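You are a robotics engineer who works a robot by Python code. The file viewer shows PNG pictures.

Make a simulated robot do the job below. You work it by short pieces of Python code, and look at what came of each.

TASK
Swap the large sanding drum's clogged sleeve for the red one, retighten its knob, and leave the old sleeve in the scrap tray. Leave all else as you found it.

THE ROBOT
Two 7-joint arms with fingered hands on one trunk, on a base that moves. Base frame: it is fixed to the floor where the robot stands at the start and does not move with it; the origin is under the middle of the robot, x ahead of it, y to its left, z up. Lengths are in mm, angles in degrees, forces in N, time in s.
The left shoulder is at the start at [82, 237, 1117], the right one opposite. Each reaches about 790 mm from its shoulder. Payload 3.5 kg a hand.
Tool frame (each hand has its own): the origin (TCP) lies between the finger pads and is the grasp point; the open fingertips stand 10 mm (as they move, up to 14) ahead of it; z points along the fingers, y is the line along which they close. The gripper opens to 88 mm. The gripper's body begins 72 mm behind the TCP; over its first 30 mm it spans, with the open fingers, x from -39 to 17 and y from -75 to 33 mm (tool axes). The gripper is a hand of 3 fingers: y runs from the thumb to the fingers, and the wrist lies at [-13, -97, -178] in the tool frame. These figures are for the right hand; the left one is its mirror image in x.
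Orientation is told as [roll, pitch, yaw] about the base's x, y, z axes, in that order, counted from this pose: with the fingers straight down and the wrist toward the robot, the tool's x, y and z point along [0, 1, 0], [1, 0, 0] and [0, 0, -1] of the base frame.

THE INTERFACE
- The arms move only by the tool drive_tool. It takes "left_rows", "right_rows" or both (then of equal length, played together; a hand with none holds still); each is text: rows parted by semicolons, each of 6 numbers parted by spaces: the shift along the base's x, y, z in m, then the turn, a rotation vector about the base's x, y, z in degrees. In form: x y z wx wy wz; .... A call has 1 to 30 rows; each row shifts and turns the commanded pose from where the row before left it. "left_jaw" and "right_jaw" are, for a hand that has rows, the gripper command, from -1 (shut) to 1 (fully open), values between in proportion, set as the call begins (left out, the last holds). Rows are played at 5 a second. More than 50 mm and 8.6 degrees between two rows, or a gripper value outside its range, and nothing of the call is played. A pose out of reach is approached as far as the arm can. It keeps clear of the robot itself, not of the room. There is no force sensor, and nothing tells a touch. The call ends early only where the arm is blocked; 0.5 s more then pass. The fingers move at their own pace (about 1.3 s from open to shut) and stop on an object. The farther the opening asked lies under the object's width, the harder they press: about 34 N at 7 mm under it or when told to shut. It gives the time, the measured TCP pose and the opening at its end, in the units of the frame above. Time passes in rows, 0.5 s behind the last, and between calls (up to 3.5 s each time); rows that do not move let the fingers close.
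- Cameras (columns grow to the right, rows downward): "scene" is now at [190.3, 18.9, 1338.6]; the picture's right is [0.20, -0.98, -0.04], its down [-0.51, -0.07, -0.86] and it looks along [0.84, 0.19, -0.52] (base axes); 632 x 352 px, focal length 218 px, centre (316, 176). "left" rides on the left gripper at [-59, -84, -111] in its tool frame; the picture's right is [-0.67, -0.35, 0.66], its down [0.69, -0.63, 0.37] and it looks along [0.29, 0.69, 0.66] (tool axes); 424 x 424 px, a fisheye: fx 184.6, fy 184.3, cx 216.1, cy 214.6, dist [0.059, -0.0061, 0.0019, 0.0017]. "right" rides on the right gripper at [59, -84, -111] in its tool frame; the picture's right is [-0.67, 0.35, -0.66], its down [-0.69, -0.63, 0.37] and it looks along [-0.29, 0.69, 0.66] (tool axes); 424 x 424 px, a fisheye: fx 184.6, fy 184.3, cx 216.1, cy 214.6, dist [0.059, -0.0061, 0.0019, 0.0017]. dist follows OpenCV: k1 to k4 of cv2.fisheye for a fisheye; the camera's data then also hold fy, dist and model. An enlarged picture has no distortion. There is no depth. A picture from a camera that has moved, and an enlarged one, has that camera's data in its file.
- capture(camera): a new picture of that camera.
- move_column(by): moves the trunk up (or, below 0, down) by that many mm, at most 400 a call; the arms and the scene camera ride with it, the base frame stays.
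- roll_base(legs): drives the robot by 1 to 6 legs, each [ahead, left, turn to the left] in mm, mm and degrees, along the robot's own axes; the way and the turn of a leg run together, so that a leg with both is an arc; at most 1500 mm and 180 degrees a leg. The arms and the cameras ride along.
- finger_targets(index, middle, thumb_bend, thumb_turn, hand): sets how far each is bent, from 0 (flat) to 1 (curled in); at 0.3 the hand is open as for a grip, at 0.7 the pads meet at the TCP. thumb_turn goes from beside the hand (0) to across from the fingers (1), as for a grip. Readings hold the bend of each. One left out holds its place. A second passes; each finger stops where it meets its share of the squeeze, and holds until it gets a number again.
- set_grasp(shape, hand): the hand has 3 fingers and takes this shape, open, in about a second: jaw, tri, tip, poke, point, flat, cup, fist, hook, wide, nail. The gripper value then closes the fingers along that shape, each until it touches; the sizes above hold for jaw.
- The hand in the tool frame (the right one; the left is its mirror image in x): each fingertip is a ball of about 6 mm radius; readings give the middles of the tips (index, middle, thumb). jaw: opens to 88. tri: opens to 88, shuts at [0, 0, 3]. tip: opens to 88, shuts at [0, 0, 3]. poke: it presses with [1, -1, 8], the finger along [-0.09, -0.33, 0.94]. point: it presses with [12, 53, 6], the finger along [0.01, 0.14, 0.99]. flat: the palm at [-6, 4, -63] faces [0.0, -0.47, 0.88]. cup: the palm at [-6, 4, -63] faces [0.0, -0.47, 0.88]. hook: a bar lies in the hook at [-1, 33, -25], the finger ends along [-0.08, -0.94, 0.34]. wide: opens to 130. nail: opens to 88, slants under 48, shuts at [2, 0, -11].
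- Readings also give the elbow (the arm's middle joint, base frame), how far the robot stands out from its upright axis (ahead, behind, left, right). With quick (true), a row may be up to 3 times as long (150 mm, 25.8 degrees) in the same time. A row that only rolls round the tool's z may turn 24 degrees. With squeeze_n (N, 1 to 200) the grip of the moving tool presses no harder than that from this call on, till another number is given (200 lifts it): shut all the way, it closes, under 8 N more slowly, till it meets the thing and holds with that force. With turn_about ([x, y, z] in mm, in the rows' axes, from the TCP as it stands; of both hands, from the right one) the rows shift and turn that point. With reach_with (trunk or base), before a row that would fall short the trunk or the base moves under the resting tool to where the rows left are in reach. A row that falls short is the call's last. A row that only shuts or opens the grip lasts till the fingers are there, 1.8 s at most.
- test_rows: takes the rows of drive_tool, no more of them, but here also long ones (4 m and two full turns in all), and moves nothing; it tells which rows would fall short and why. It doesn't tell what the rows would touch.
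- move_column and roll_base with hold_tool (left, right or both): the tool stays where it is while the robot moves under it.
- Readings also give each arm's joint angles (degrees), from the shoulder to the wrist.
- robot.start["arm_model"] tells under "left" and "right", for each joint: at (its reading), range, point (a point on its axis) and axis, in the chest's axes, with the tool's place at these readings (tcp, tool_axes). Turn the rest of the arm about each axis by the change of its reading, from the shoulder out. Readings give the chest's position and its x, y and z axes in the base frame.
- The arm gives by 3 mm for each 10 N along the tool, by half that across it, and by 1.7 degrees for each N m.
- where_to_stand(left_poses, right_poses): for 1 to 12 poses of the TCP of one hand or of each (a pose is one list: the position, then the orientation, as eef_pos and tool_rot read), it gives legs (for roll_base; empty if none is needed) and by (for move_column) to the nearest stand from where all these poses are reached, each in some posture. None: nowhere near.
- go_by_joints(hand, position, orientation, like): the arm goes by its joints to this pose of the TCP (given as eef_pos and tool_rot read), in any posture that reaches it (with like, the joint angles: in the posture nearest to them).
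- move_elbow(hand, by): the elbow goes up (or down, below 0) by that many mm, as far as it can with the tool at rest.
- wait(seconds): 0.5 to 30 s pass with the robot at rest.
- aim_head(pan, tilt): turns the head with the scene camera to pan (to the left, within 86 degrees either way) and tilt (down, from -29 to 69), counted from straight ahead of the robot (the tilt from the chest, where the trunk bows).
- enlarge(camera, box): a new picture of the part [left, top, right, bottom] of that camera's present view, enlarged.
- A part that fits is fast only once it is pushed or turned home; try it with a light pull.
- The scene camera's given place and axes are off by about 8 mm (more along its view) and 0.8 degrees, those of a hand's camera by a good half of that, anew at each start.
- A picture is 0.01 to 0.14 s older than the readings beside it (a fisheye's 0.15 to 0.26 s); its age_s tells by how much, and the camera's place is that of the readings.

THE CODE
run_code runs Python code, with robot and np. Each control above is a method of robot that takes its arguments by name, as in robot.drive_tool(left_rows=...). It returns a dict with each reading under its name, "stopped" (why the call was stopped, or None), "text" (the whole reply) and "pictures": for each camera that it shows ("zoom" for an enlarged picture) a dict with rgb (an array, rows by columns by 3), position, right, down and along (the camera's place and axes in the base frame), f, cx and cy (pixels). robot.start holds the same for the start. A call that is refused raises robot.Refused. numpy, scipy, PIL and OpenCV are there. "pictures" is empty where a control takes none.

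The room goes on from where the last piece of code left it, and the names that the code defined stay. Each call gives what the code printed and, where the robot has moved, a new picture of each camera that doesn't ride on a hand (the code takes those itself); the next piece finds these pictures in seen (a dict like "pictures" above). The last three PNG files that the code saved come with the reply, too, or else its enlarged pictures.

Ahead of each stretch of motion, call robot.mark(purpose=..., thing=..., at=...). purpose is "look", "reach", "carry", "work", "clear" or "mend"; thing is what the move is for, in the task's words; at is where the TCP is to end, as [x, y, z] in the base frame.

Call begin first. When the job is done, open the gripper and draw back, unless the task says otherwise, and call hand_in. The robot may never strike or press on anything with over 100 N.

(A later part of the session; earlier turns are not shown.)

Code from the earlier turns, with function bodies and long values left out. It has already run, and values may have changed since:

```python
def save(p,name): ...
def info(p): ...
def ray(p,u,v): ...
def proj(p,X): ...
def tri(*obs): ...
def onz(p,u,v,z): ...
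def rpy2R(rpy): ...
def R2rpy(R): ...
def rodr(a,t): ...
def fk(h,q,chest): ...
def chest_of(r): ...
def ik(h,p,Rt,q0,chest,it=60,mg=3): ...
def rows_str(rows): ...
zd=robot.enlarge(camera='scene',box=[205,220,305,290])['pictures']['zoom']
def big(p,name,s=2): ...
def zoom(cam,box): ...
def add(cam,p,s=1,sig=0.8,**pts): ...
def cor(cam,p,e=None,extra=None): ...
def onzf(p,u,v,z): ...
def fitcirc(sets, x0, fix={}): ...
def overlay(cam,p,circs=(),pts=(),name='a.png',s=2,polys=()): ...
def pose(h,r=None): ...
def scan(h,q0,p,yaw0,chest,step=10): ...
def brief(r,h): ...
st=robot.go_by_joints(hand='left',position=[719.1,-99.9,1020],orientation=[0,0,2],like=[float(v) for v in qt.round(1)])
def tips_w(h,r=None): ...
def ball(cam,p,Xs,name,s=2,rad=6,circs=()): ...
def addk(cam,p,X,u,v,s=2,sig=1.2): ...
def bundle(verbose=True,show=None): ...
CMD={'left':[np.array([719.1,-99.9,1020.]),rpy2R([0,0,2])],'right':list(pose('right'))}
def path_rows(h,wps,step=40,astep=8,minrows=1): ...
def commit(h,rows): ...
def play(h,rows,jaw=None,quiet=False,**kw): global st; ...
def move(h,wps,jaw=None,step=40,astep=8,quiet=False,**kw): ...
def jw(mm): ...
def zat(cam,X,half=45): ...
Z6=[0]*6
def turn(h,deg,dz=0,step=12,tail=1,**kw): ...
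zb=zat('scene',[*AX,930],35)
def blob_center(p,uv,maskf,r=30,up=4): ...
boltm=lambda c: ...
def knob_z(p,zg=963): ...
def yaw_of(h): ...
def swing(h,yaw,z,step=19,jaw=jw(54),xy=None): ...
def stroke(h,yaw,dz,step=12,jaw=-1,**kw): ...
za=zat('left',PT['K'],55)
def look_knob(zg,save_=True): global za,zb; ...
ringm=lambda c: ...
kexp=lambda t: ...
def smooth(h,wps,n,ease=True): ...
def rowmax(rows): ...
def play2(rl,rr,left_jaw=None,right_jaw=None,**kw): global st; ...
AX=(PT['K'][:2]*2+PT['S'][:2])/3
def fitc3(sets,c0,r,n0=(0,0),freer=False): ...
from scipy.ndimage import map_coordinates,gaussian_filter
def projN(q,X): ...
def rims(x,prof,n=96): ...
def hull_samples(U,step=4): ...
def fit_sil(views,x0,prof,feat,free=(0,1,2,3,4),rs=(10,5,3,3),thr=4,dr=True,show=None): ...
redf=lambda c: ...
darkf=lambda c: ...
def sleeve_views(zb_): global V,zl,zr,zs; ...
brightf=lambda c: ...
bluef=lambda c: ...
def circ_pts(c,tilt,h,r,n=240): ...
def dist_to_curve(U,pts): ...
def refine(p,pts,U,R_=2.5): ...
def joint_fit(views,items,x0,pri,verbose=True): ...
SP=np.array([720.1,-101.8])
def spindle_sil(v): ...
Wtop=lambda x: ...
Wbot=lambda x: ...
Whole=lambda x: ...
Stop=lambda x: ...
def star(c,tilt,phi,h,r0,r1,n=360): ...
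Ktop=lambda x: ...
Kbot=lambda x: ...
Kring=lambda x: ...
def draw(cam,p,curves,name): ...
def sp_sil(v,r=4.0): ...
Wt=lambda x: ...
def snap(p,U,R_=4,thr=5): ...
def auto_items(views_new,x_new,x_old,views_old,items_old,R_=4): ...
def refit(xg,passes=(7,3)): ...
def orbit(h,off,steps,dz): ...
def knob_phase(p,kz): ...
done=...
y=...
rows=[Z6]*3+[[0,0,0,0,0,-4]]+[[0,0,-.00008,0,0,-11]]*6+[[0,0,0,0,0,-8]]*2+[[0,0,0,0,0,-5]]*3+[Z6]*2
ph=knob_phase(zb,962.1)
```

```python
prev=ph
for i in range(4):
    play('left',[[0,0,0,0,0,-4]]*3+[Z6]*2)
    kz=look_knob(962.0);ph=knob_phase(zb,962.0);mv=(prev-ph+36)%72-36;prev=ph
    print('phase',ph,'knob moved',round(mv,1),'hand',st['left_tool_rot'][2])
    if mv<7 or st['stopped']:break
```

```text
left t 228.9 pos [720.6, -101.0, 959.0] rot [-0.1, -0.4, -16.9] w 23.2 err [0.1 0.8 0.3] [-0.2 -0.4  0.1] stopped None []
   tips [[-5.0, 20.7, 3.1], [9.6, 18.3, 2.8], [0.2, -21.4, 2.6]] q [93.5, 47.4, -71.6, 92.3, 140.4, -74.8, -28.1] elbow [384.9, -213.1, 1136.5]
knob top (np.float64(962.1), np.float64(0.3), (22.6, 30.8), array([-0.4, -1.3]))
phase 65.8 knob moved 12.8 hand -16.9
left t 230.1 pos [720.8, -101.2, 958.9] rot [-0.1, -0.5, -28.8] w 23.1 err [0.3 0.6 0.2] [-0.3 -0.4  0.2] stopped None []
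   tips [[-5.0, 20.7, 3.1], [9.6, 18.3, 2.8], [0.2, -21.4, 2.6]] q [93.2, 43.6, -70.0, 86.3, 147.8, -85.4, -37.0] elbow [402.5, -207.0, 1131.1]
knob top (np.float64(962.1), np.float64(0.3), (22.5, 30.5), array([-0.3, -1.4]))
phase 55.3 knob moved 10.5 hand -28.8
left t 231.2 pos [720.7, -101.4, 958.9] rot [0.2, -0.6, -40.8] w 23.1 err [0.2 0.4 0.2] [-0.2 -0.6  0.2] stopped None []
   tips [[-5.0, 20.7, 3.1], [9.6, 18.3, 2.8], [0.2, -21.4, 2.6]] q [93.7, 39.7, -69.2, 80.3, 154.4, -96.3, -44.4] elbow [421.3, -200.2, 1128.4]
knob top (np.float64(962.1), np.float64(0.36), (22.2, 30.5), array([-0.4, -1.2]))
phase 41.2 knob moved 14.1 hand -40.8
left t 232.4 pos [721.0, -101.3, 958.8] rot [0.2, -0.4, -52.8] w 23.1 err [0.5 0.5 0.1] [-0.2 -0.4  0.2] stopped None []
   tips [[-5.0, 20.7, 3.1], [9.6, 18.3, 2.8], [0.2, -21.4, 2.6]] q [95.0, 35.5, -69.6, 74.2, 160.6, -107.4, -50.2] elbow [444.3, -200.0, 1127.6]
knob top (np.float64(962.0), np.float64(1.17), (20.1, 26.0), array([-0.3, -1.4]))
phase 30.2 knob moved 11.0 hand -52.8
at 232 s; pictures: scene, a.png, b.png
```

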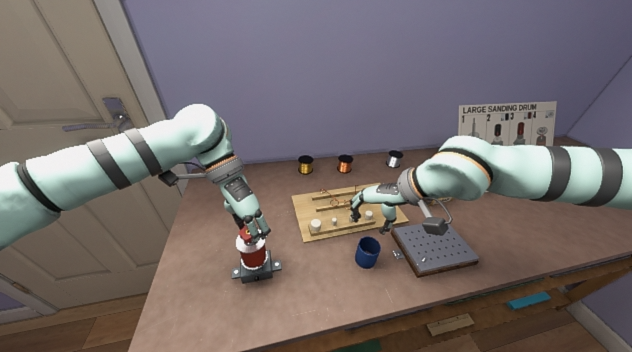

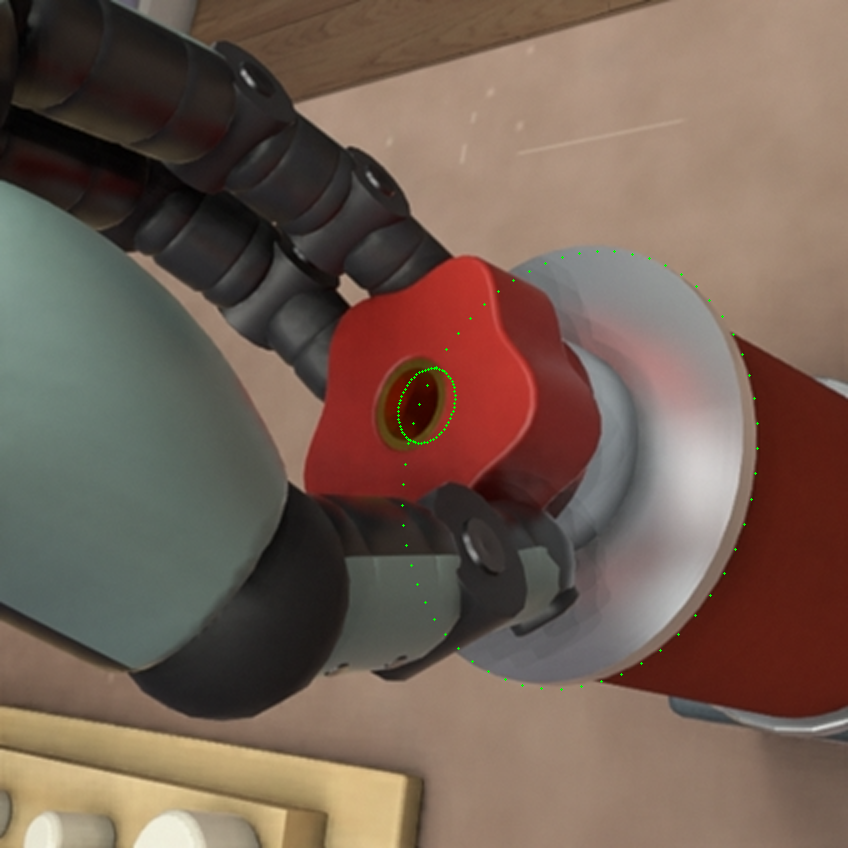

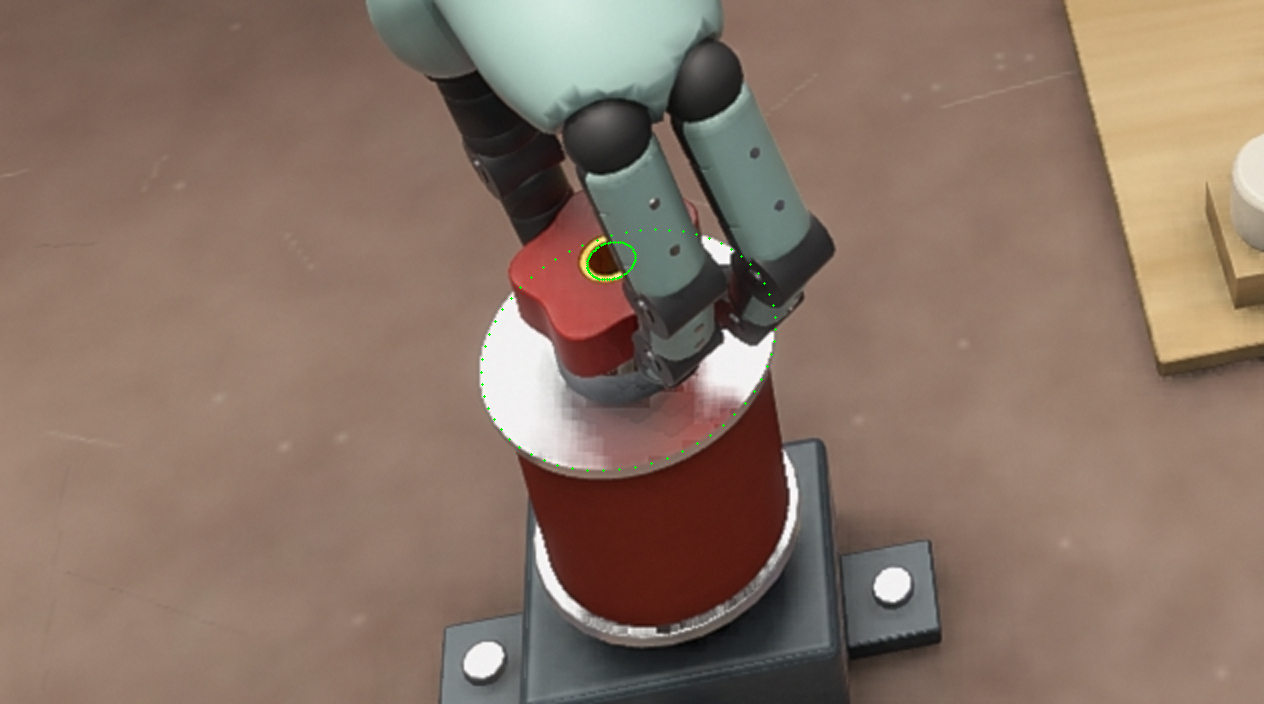

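```python
def hand_phase(p,r=None):
    """lobe angle relative to the hand's yaw, from the knob's outline in the left camera"""
    r=st if r is None else r
    q=cor('left',p);c=p['rgb'].astype(float);red=np.clip(((c[...,0]-c[...,1])/(c[...,0]+c[...,1]+15)-0.14)/0.08,0,1)
    yaw=r['left_tool_rot'][2];ctr=np.array([*AX,962.6])
    def score(x):
        T=star(ctr,[0,0],yaw+x[0],-.3,17.0,1.83,180);U=projN(q,T)+x[1:3]
        Tn=np.roll(U,-1,0)-np.roll(U,1,0);Tn/=np.linalg.norm(Tn,axis=1)[:,None];N=np.c_[Tn[:,1],-Tn[:,0]]
        if ((U-U.mean(0))*N).sum()<0:N=-N
        a=np.degrees(np.arctan2(*(T[:,:2]-AX).T[::-1]))-yaw;a=(a+180)%360-180;m=(a>-55)&(a<105)
        f=lambda P:map_coordinates(red,[P[:,1]-.5,P[:,0]-.5],order=1)
        return sum((f(U-d*N)-f(U+d*N))[m].mean() for d in (1,2.5))
    best=max(((score(np.array([a,u,v])),a,u,v) for a in range(-20,52,3) for u in range(-12,13,3) for v in range(-12,13,3)))
    from scipy.optimize import minimize
    s=minimize(lambda x:-score(x),best[1:],method='Nelder-Mead',options=dict(initial_simplex=np.array(best[1:])+np.r_[np.zeros((1,3)),np.eye(3)*1.5]))
    return round(s.x[0],1),round(-s.fun,2)
print('lag now',hand_phase(za))
swing('left',96,959.0,xy=[720.5,-101.8])
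play('left',[Z6]*3+[[0,0,0,0,0,-5]]*4+[Z6]*2,jaw=-1)
za=zat('left',[*AX,962],55);lag=hand_phase(za);print('lag',lag)
for i in range(5):
    if lag[0]>16.5 or st['stopped']:break
    play('left',[[0,0,0,0,0,-5]]*3+[Z6]*2)
    za=zat('left',[*AX,962],55);lag=hand_phase(za);print('lag',lag)
kz=look_knob(961.8)
```

```text
lag now (np.float64(12.3), np.float64(1.77))
left t 236.1 pos [720.8, -101.8, 958.3] rot [0.0, -0.1, 95.9] w 52.5 err [ 0.3  0.  -0.7] [ 0.1  0.  -0.1] stopped None []
left t 239.1 pos [718.6, -102.2, 959.4] rot [0.3, 0.1, 76.4] w 24.3 err [-1.9 -0.4  0.4] [-0.   0.3  0.4] stopped None []
   tips [[-1.6, 19.2, 2.8], [10.4, 18.3, 2.9], [-4.6, -20.6, 2.1]] q [115.6, 47.3, -95.3, 118.6, 85.0, -77.5, 114.6] elbow [414.8, -224.9, 1234.6]
lag (np.float64(23.7), np.float64(1.58))
no knob measure 'NoneType' object is not subscriptable
at 239 s; pictures: scene, a.png, b.png
```

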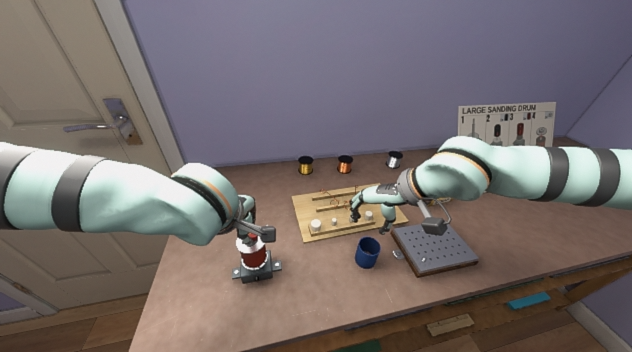

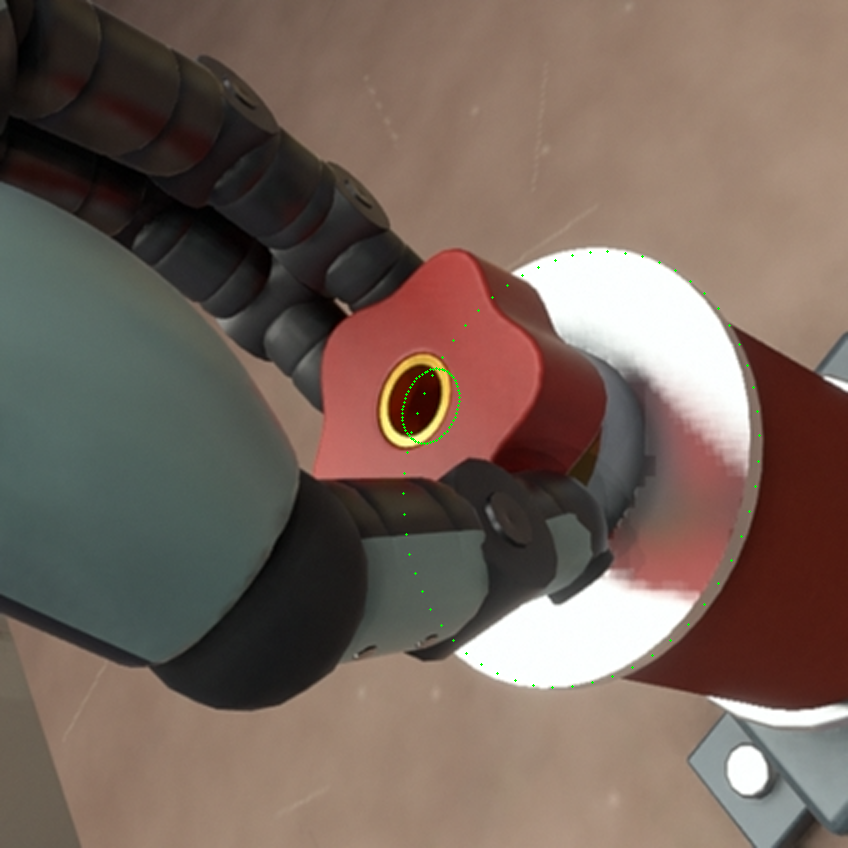

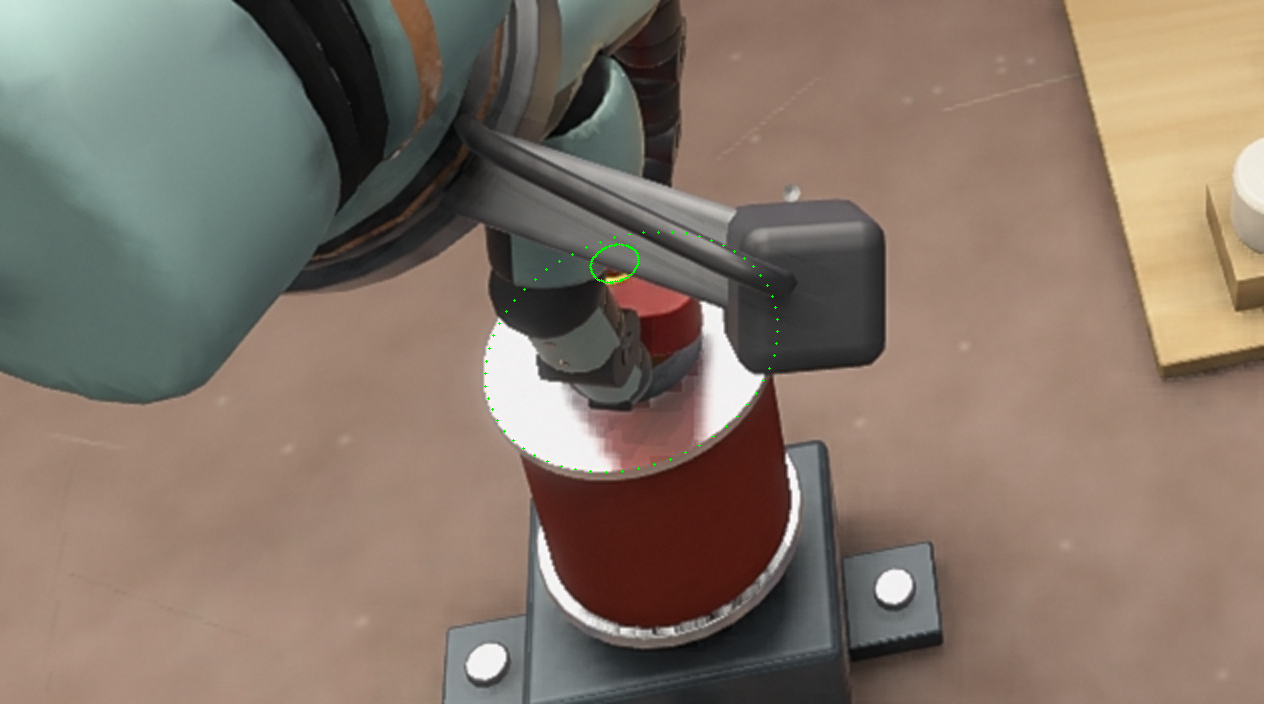

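```python
a0=st['left_tool_rot'][2]+lag[0]
play('left',[[0,0,0,0,0,-3.5]]*3+[Z6]*2)
za=zat('left',[*AX,962],55);lag=hand_phase(za);print('lag',lag,'lobe',a0,'->',st['left_tool_rot'][2]+lag[0])
big(za,'a.png');zr=zat('right',[*SP,950],22);big(zr,'b.png')
```

```text
left t 240.5 pos [720.5, -101.6, 958.7] rot [-0.1, 0.0, 66.3] w 23.9 err [ 0.   0.2 -0.3] [-0.  -0.1  0.8] stopped None []
   tips [[-7.2, 20.4, 3.8], [9.2, 18.9, 3.6], [2.3, -20.0, 2.0]] q [112.5, 50.1, -92.9, 119.0, 82.2, -70.8, 100.9] elbow [395.4, -224.1, 1224.7]
lag (np.float64(12.2), np.float64(1.83)) lobe 100.10000000000001 -> 78.5
at 240 s; pictures: scene, a.png, b.png
```

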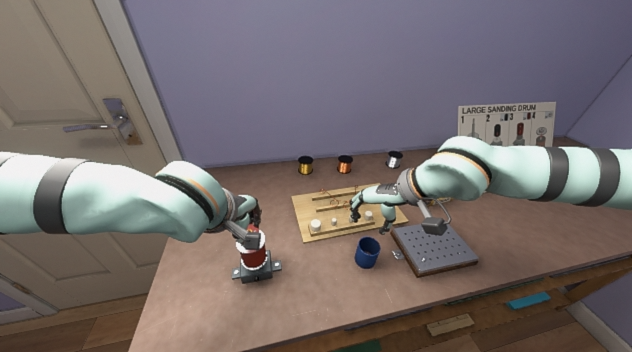

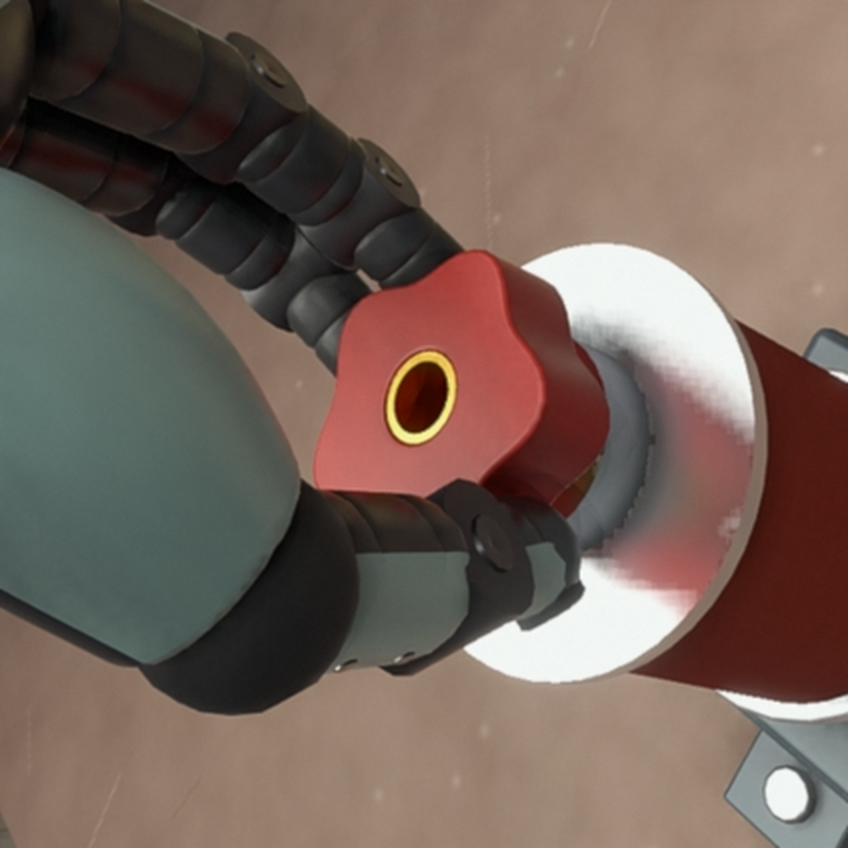

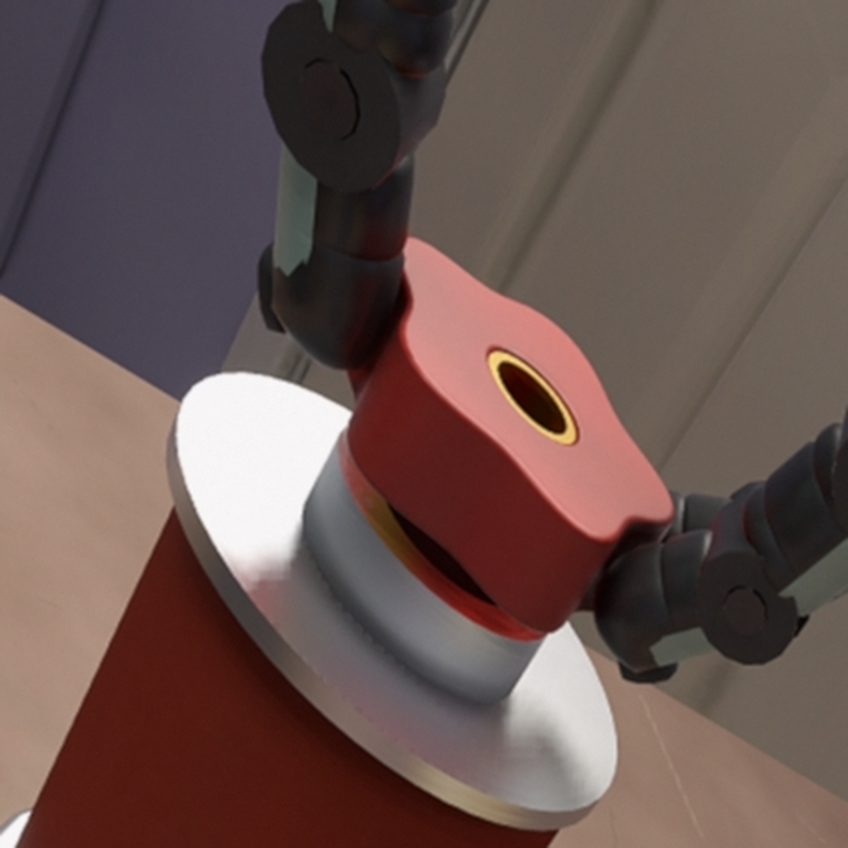

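```python
LOG=[]
def state(tag=''):
    za=zat('left',[*AX,962],55);lag=hand_phase(za);zr=zat('right',[*SP,950],22)
    tp=np.array(st['left_fingertips']);flex=(tp[0,0]+5+tp[1,0]-8.8)/2-tp[2,0]
    LOG.append(dict(st=st,za=za,zr=zr,lag=lag))
    print(tag,'hand',st['left_tool_rot'][2],'lag',lag,'lobe',round(st['left_tool_rot'][2]+lag[0],1),'flex',round(flex,1));return lag[0],flex
state('now')
for i in range(3):
    play('left',[[0,0,0,0,0,-3.5]]*3+[Z6]*2)
    lg,fx=state()
    if lg>17 or st['stopped']:break
big(LOG[-1]['za'],'a.png');big(LOG[-1]['zr'],'b.png')
try: print(knob_z(zat('scene',[*AX,930],35),962))
except Exception as e: print('hidden')
```

```text
now hand 66.3 lag (np.float64(12.3), np.float64(1.83)) lobe 78.6 flex -3.2
left t 242.0 pos [721.3, -103.7, 958.8] rot [0.1, -0.1, 55.0] w 24.0 err [ 0.8 -1.9 -0.2] [0.1 0.  0. ] stopped None []
   tips [[-3.3, 20.2, 2.8], [10.1, 19.8, 3.1], [4.1, -20.4, 1.6]] q [109.4, 52.7, -90.6, 118.5, 81.8, -63.0, 84.1] elbow [382.9, -227.6, 1212.3]
 hand 55.0 lag (np.float64(8.7), np.float64(1.7)) lobe 63.7 flex -2.6
left t 243.2 pos [720.5, -100.5, 958.3] rot [0.0, 0.2, 44.6] w 24.0 err [ 0.   1.3 -0.7] [-0.1  0.1  0.1] stopped None []
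   tips [[-2.1, 20.3, 2.7], [11.2, 17.9, 2.1], [-1.4, -21.0, 1.8]] q [107.3, 54.5, -89.0, 116.4, 86.2, -56.3, 65.7] elbow [369.5, -230.0, 1207.3]
 hand 44.6 lag (np.float64(19.4), np.float64(1.66)) lobe 64.0 flex 4.0
(np.float64(962.0), np.float64(0.48), (22.2, 30.2), array([-0.4, -1.2]))
at 243 s; pictures: scene, a.png, b.png
```

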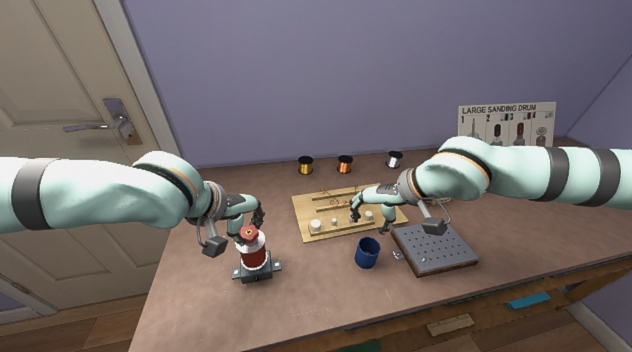

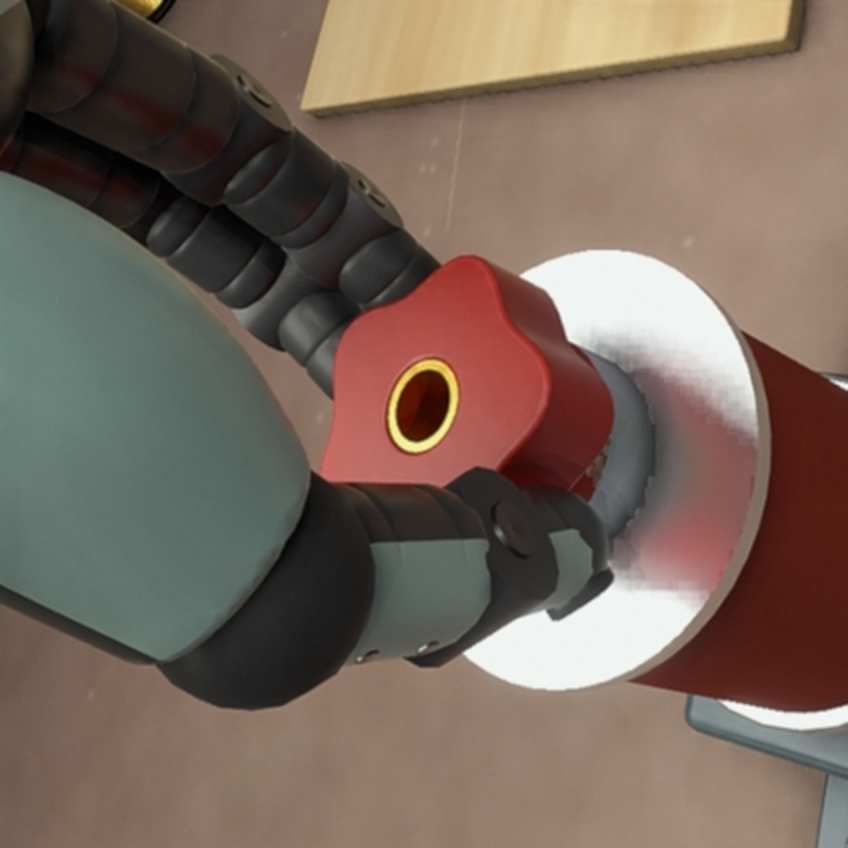

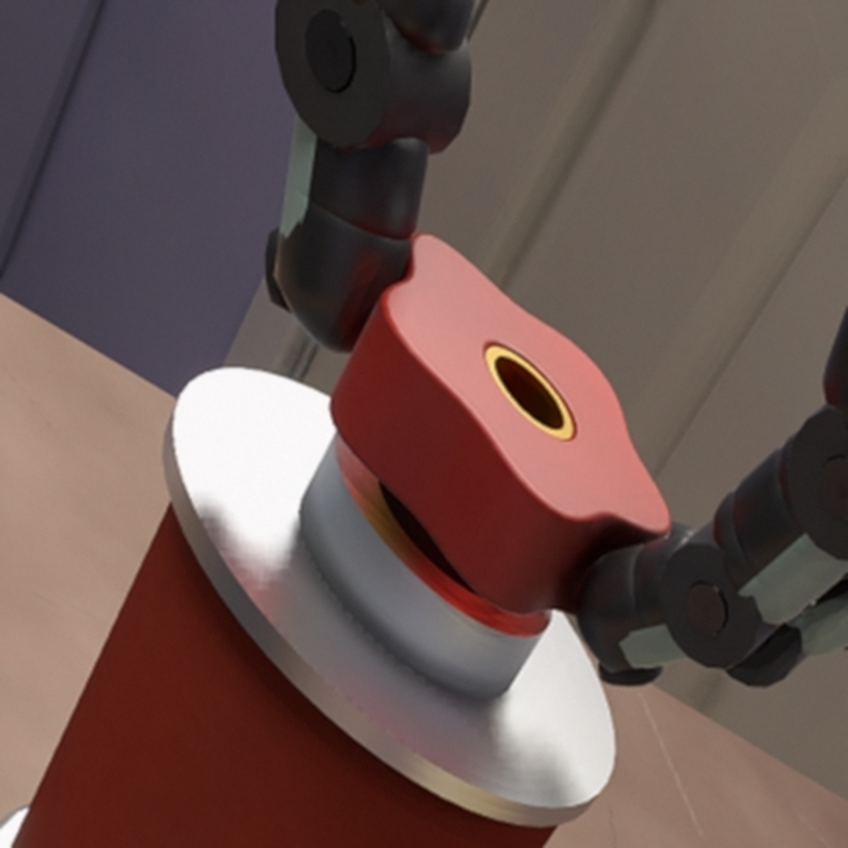

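```python
for i in range(4):
    play('left',[[0,0,0,0,0,-5]]*4+[Z6]*2,quiet=True)
    lg,fx=state()
    zb=zat('scene',[*AX,930],35)
    try: print('   scene',knob_z(zb,962),knob_phase(zb,962))
    except Exception as e: print('hidden')
    if lg>26 or st['stopped']:break
big(LOG[-1]['za'],'a.png');big(LOG[-1]['zr'],'b.png');big(zb,'c.png')
```

```text
left t 244.7 pos [719.3, -99.5, 957.9] rot [0.0, 0.1, 25.4] w 22.9 err [-1.2  2.3 -1.1] [-0.   0.1  0.9] stopped None []
 hand 25.4 lag (np.float64(25.2), np.float64(1.67)) lobe 50.6 flex 6.0
   scene (np.float64(962.0), np.float64(0.37), (22.3, 30.4), array([-0.3, -1.2])) 48.7
left t 246.0 pos [719.4, -102.0, 959.6] rot [0.1, 0.0, 5.4] w 22.8 err [-1.1 -0.2  0.6] [0.1 0.  0.9] stopped None []
 hand 5.4 lag (np.float64(24.3), np.float64(1.61)) lobe 29.7 flex 3.2
   scene (np.float64(962.0), np.float64(0.39), (22.6, 30.3), array([-0.5, -1.2])) 28.5
left t 247.3 pos [719.6, -101.5, 959.4] rot [-0.1, -0.1, -14.5] w 23.5 err [-0.9  0.3  0.4] [-0.1 -0.1  1. ] stopped None []
 hand -14.5 lag (np.float64(25.6), np.float64(1.66)) lobe 11.1 flex 2.7
   scene (np.float64(962.0), np.float64(0.33), (22.8, 30.6), array([-0.5, -1.2])) 10.2
left t 248.6 pos [719.7, -103.3, 959.4] rot [-0.2, -0.4, -34.4] w 23.5 err [-0.8 -1.5  0.4] [-0.4 -0.2  1.1] stopped None []
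 hand -34.4 lag (np.float64(35.2), np.float64(1.6)) lobe 0.8 flex 2.2
   scene (np.float64(962.0), np.float64(0.22), (22.2, 30.3), array([-0.5, -1.1])) 2.1
at 249 s; pictures: scene, a.png, b.png, c.png
```

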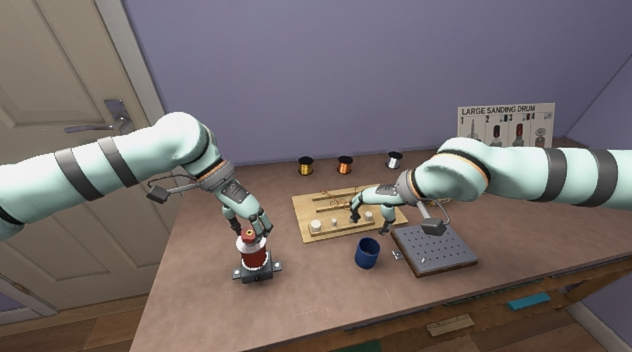

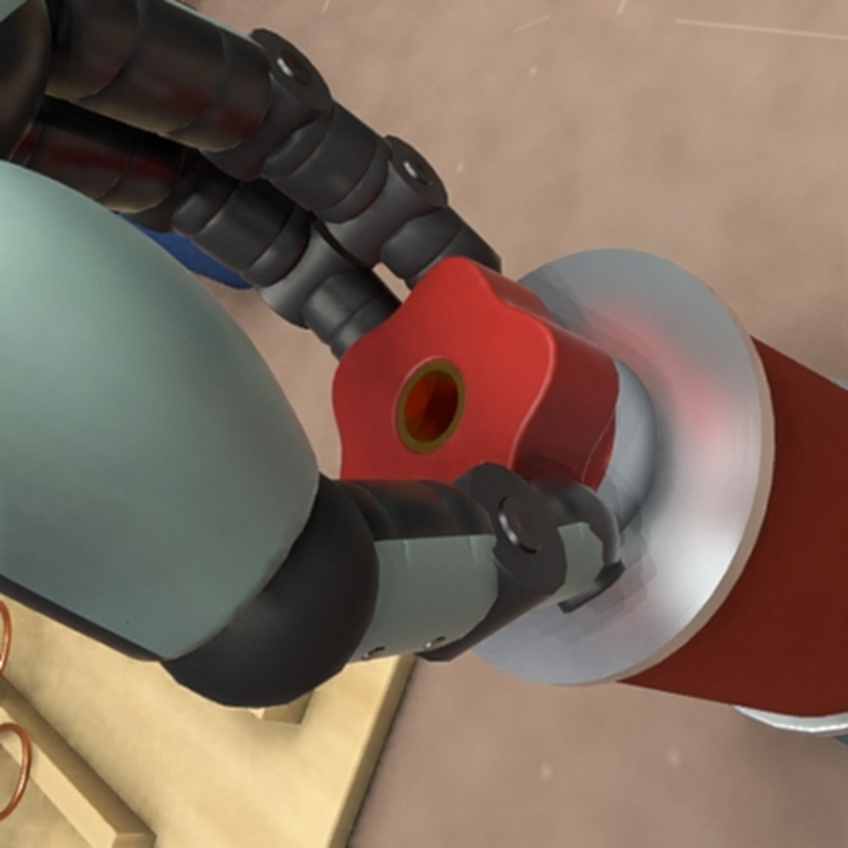

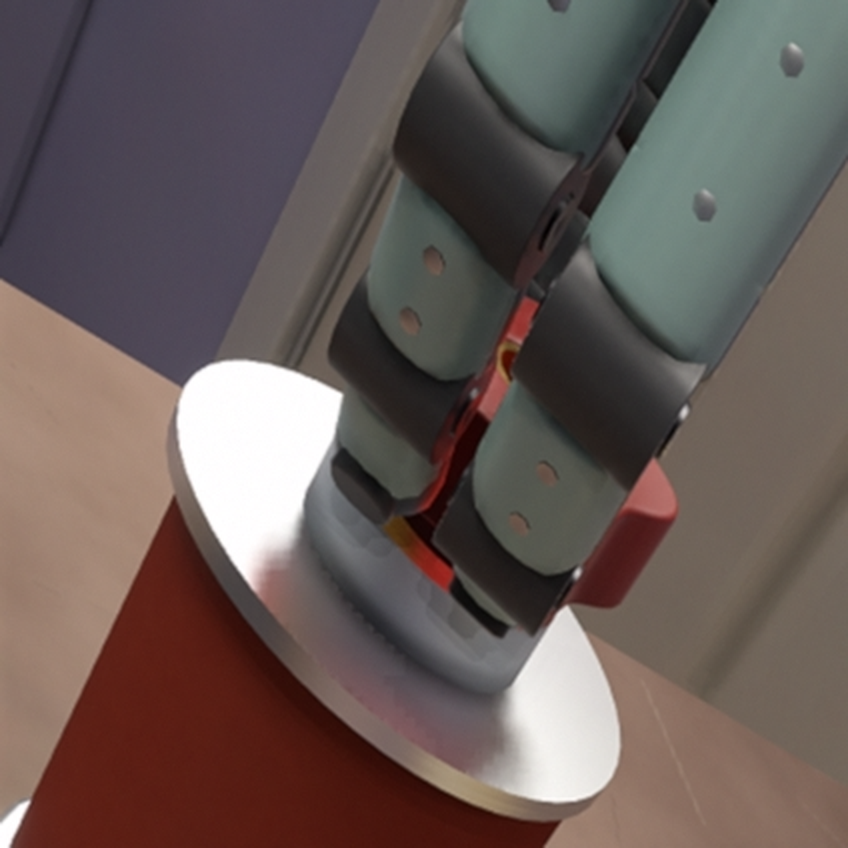

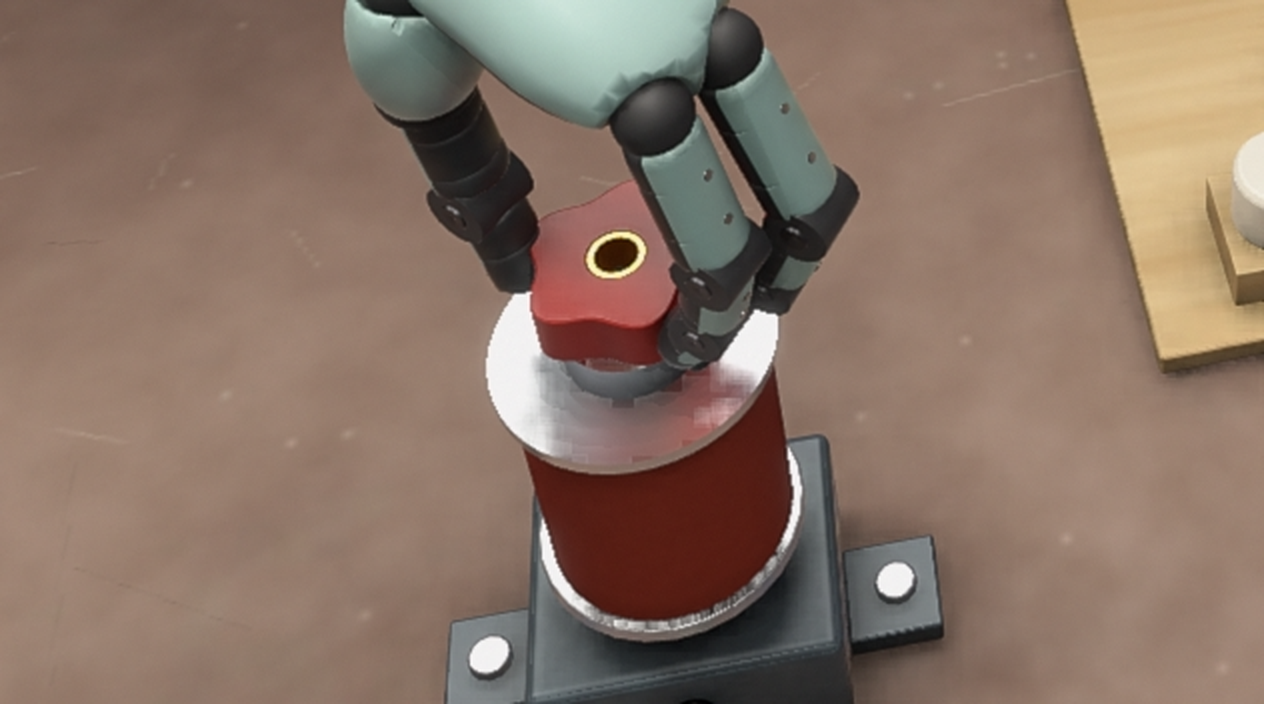

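```python
robot.mark(purpose='clear',thing='knob',at=[620,-190,1060])
play('left',[Z6]*3,jaw=jw(70))
zb=zat('scene',[*AX,930],35);print(knob_z(zb,962),knob_phase(zb,962))
za=zat('left',[*AX,962],55);print(hand_phase(za))
zr=zat('right',[*SP,925],32);big(zr,'a.png');big(zb,'b.png');big(za,'c.png')
```

```text
left t 250.6 pos [722.5, -103.2, 959.1] rot [-0.2, -0.3, -35.4] w 71.3 err [ 2.  -1.4  0.1] [-0.3 -0.1  0.1] stopped None []
   tips [[-5.1, 40.5, 4.0], [8.8, 41.6, 2.7], [0.1, -42.7, 2.9]] q [93.2, 41.2, -70.0, 82.6, 151.4, -91.2, -41.4] elbow [415.4, -203.1, 1130.6]
(np.float64(962.1), np.float64(0.21), (22.1, 30.3), array([-0.3, -1.4])) 2.5
(np.float64(37.3), np.float64(1.78))
at 251 s; pictures: scene, a.png, b.png, c.png
```

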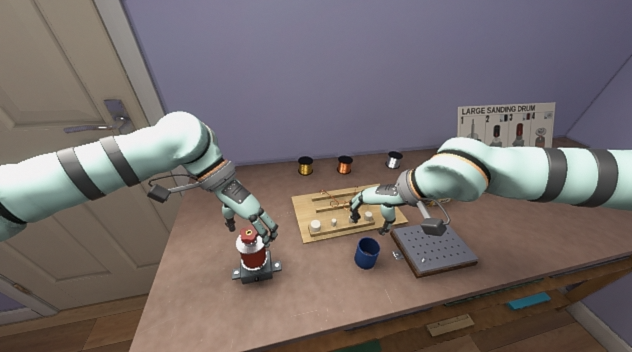

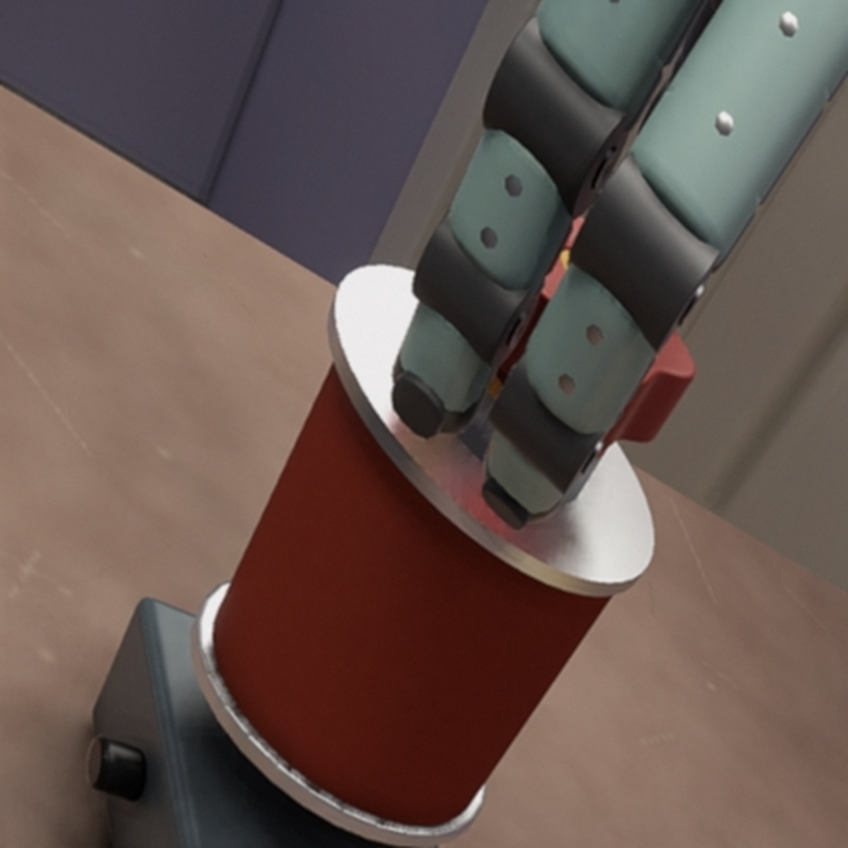

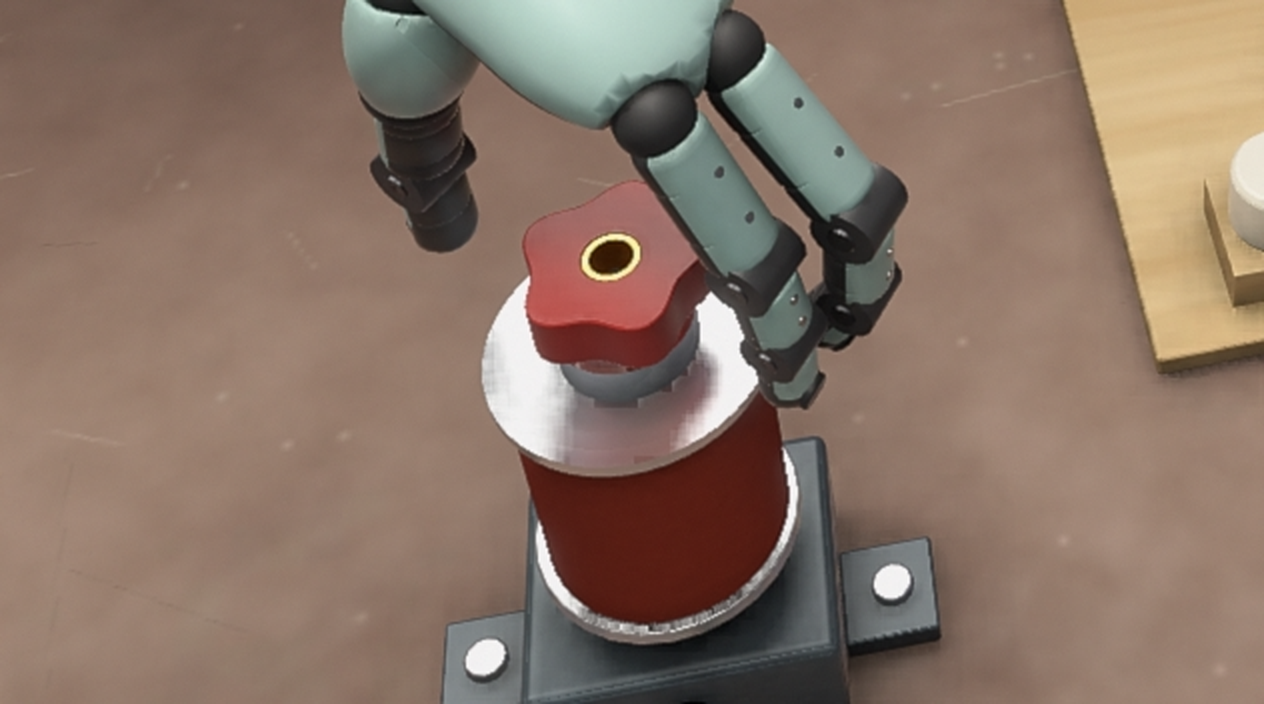

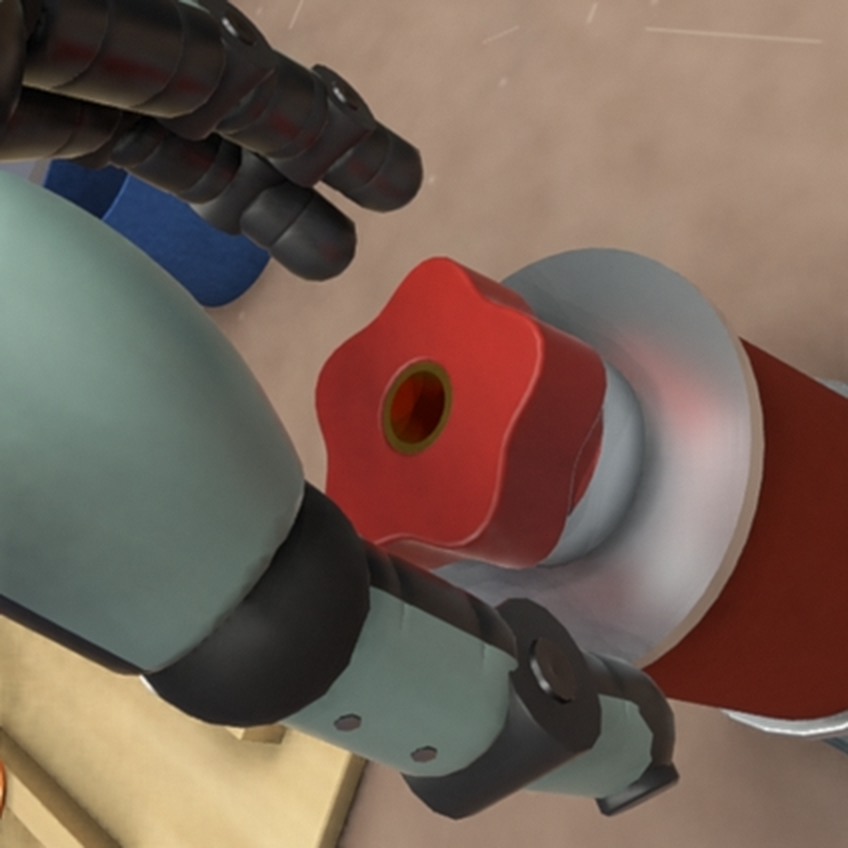

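```python
rl=[[0,0,.012,0,0,0],[0,0,.025,0,0,0]];sv=CMD['left'];commit('left',rl)
rl+=smooth('left',[([700,-112,1035],[0,0,-25]),([540,-190,1060],[0,0,20])],9)+[Z6];CMD['left']=sv
rr=smooth('right',[([975,-150,1010],[0,0,122]),([1030,-190,1070],[0,0,98])],len(rl)-1)+[Z6]
print(rowmax(rl),rowmax(rr))
t=robot.test_rows(left_rows=rows_str(rl),right_rows=rows_str(rr))['text'];print(t.split('\n')[0])
if t.startswith('every'):
    robot.mark(purpose='clear',thing='knob',at=[540,-190,1060])
    play2(rl,rr,left_jaw=1,right_jaw=1)
    zb=zat('scene',[*AX,900],42);big(zb,'a.png')
    zl=zat('left',[*AX,905],36);big(zl,'b.png')
    zt=zoom('scene',[285,145,495,285]);big(zt,'c.png')
    print(knob_z(zb,962))
```

```text
(np.float64(34.1), np.float64(6.9)) (np.float64(19.7), np.float64(3.4))
every row is in reach
left t 254.1 pos [539.7, -189.7, 1060.3] rot [-0.2, 0.1, 19.8] w 81.3 err [-0.3  0.3  0.3] [-0.2  0.  -0.2] q [98.0, 97.3, -68.2, 128.6, 141.8, -66.2, -0.6] elbow [228.1, -402.0, 1217.5]
right t 254.1 pos [1029.1, -192.2, 1072.0] rot [0.1, -0.1, 98.2] w 80.7 err [-0.9 -2.2  2. ] [0.1 0.1 0.2] q [100.9, 116.1, -67.8, 140.5, -107.5, 76.1, -155.4] elbow [1253.6, -497.3, 1225.9]
stopped None []
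(np.float64(962.0), np.float64(0.28), (18.0, 24.6), array([-0.4, -1.1]))
at 256 s; pictures: scene, a.png, b.png, c.png
```

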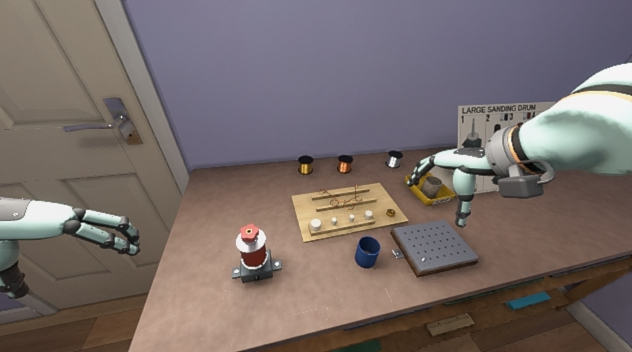

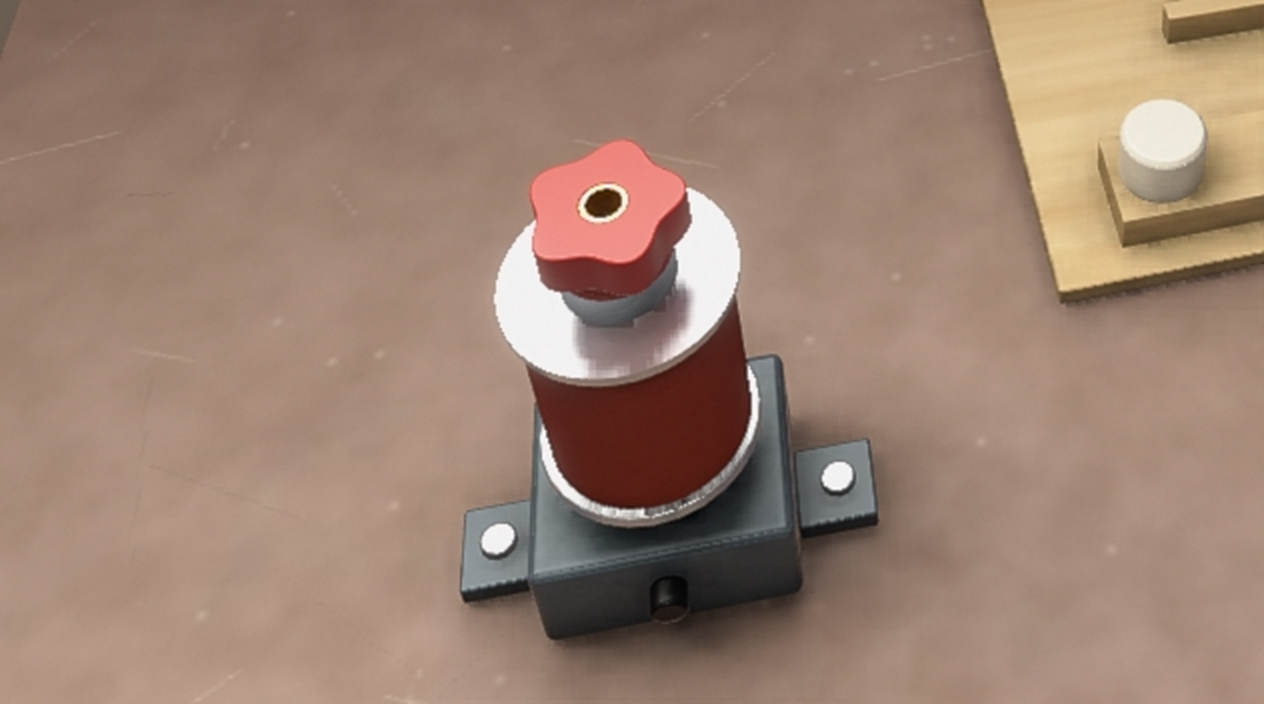

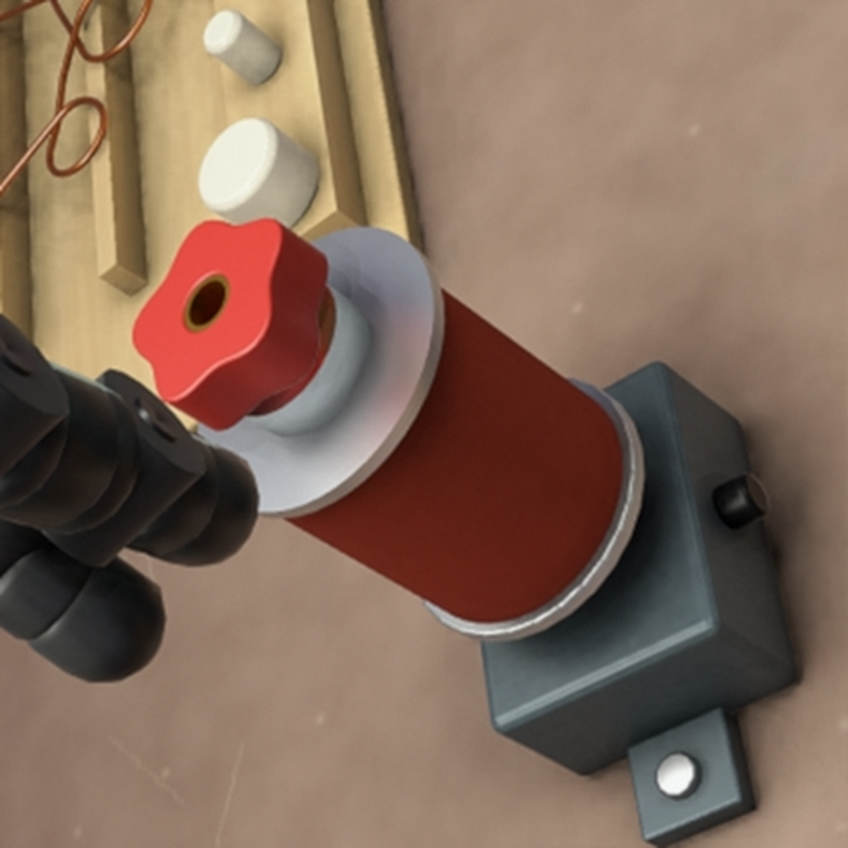

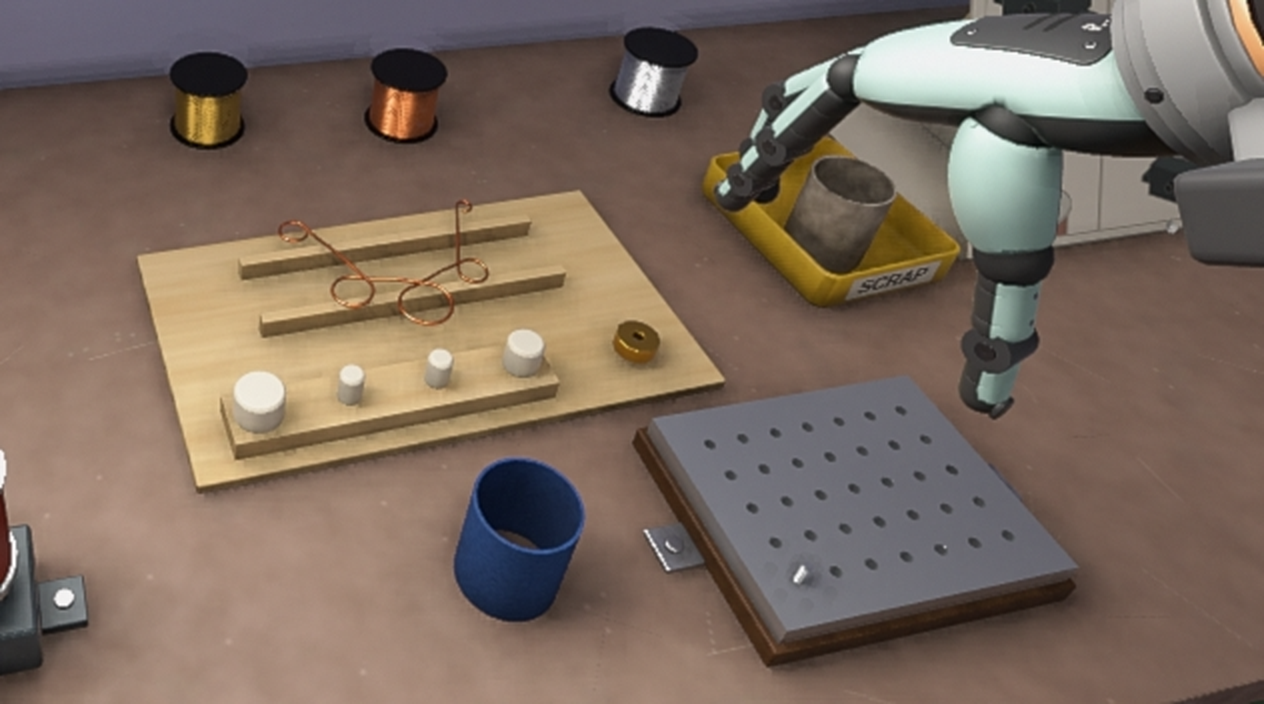

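Request:
hand_in()

```text
Handed in.
```

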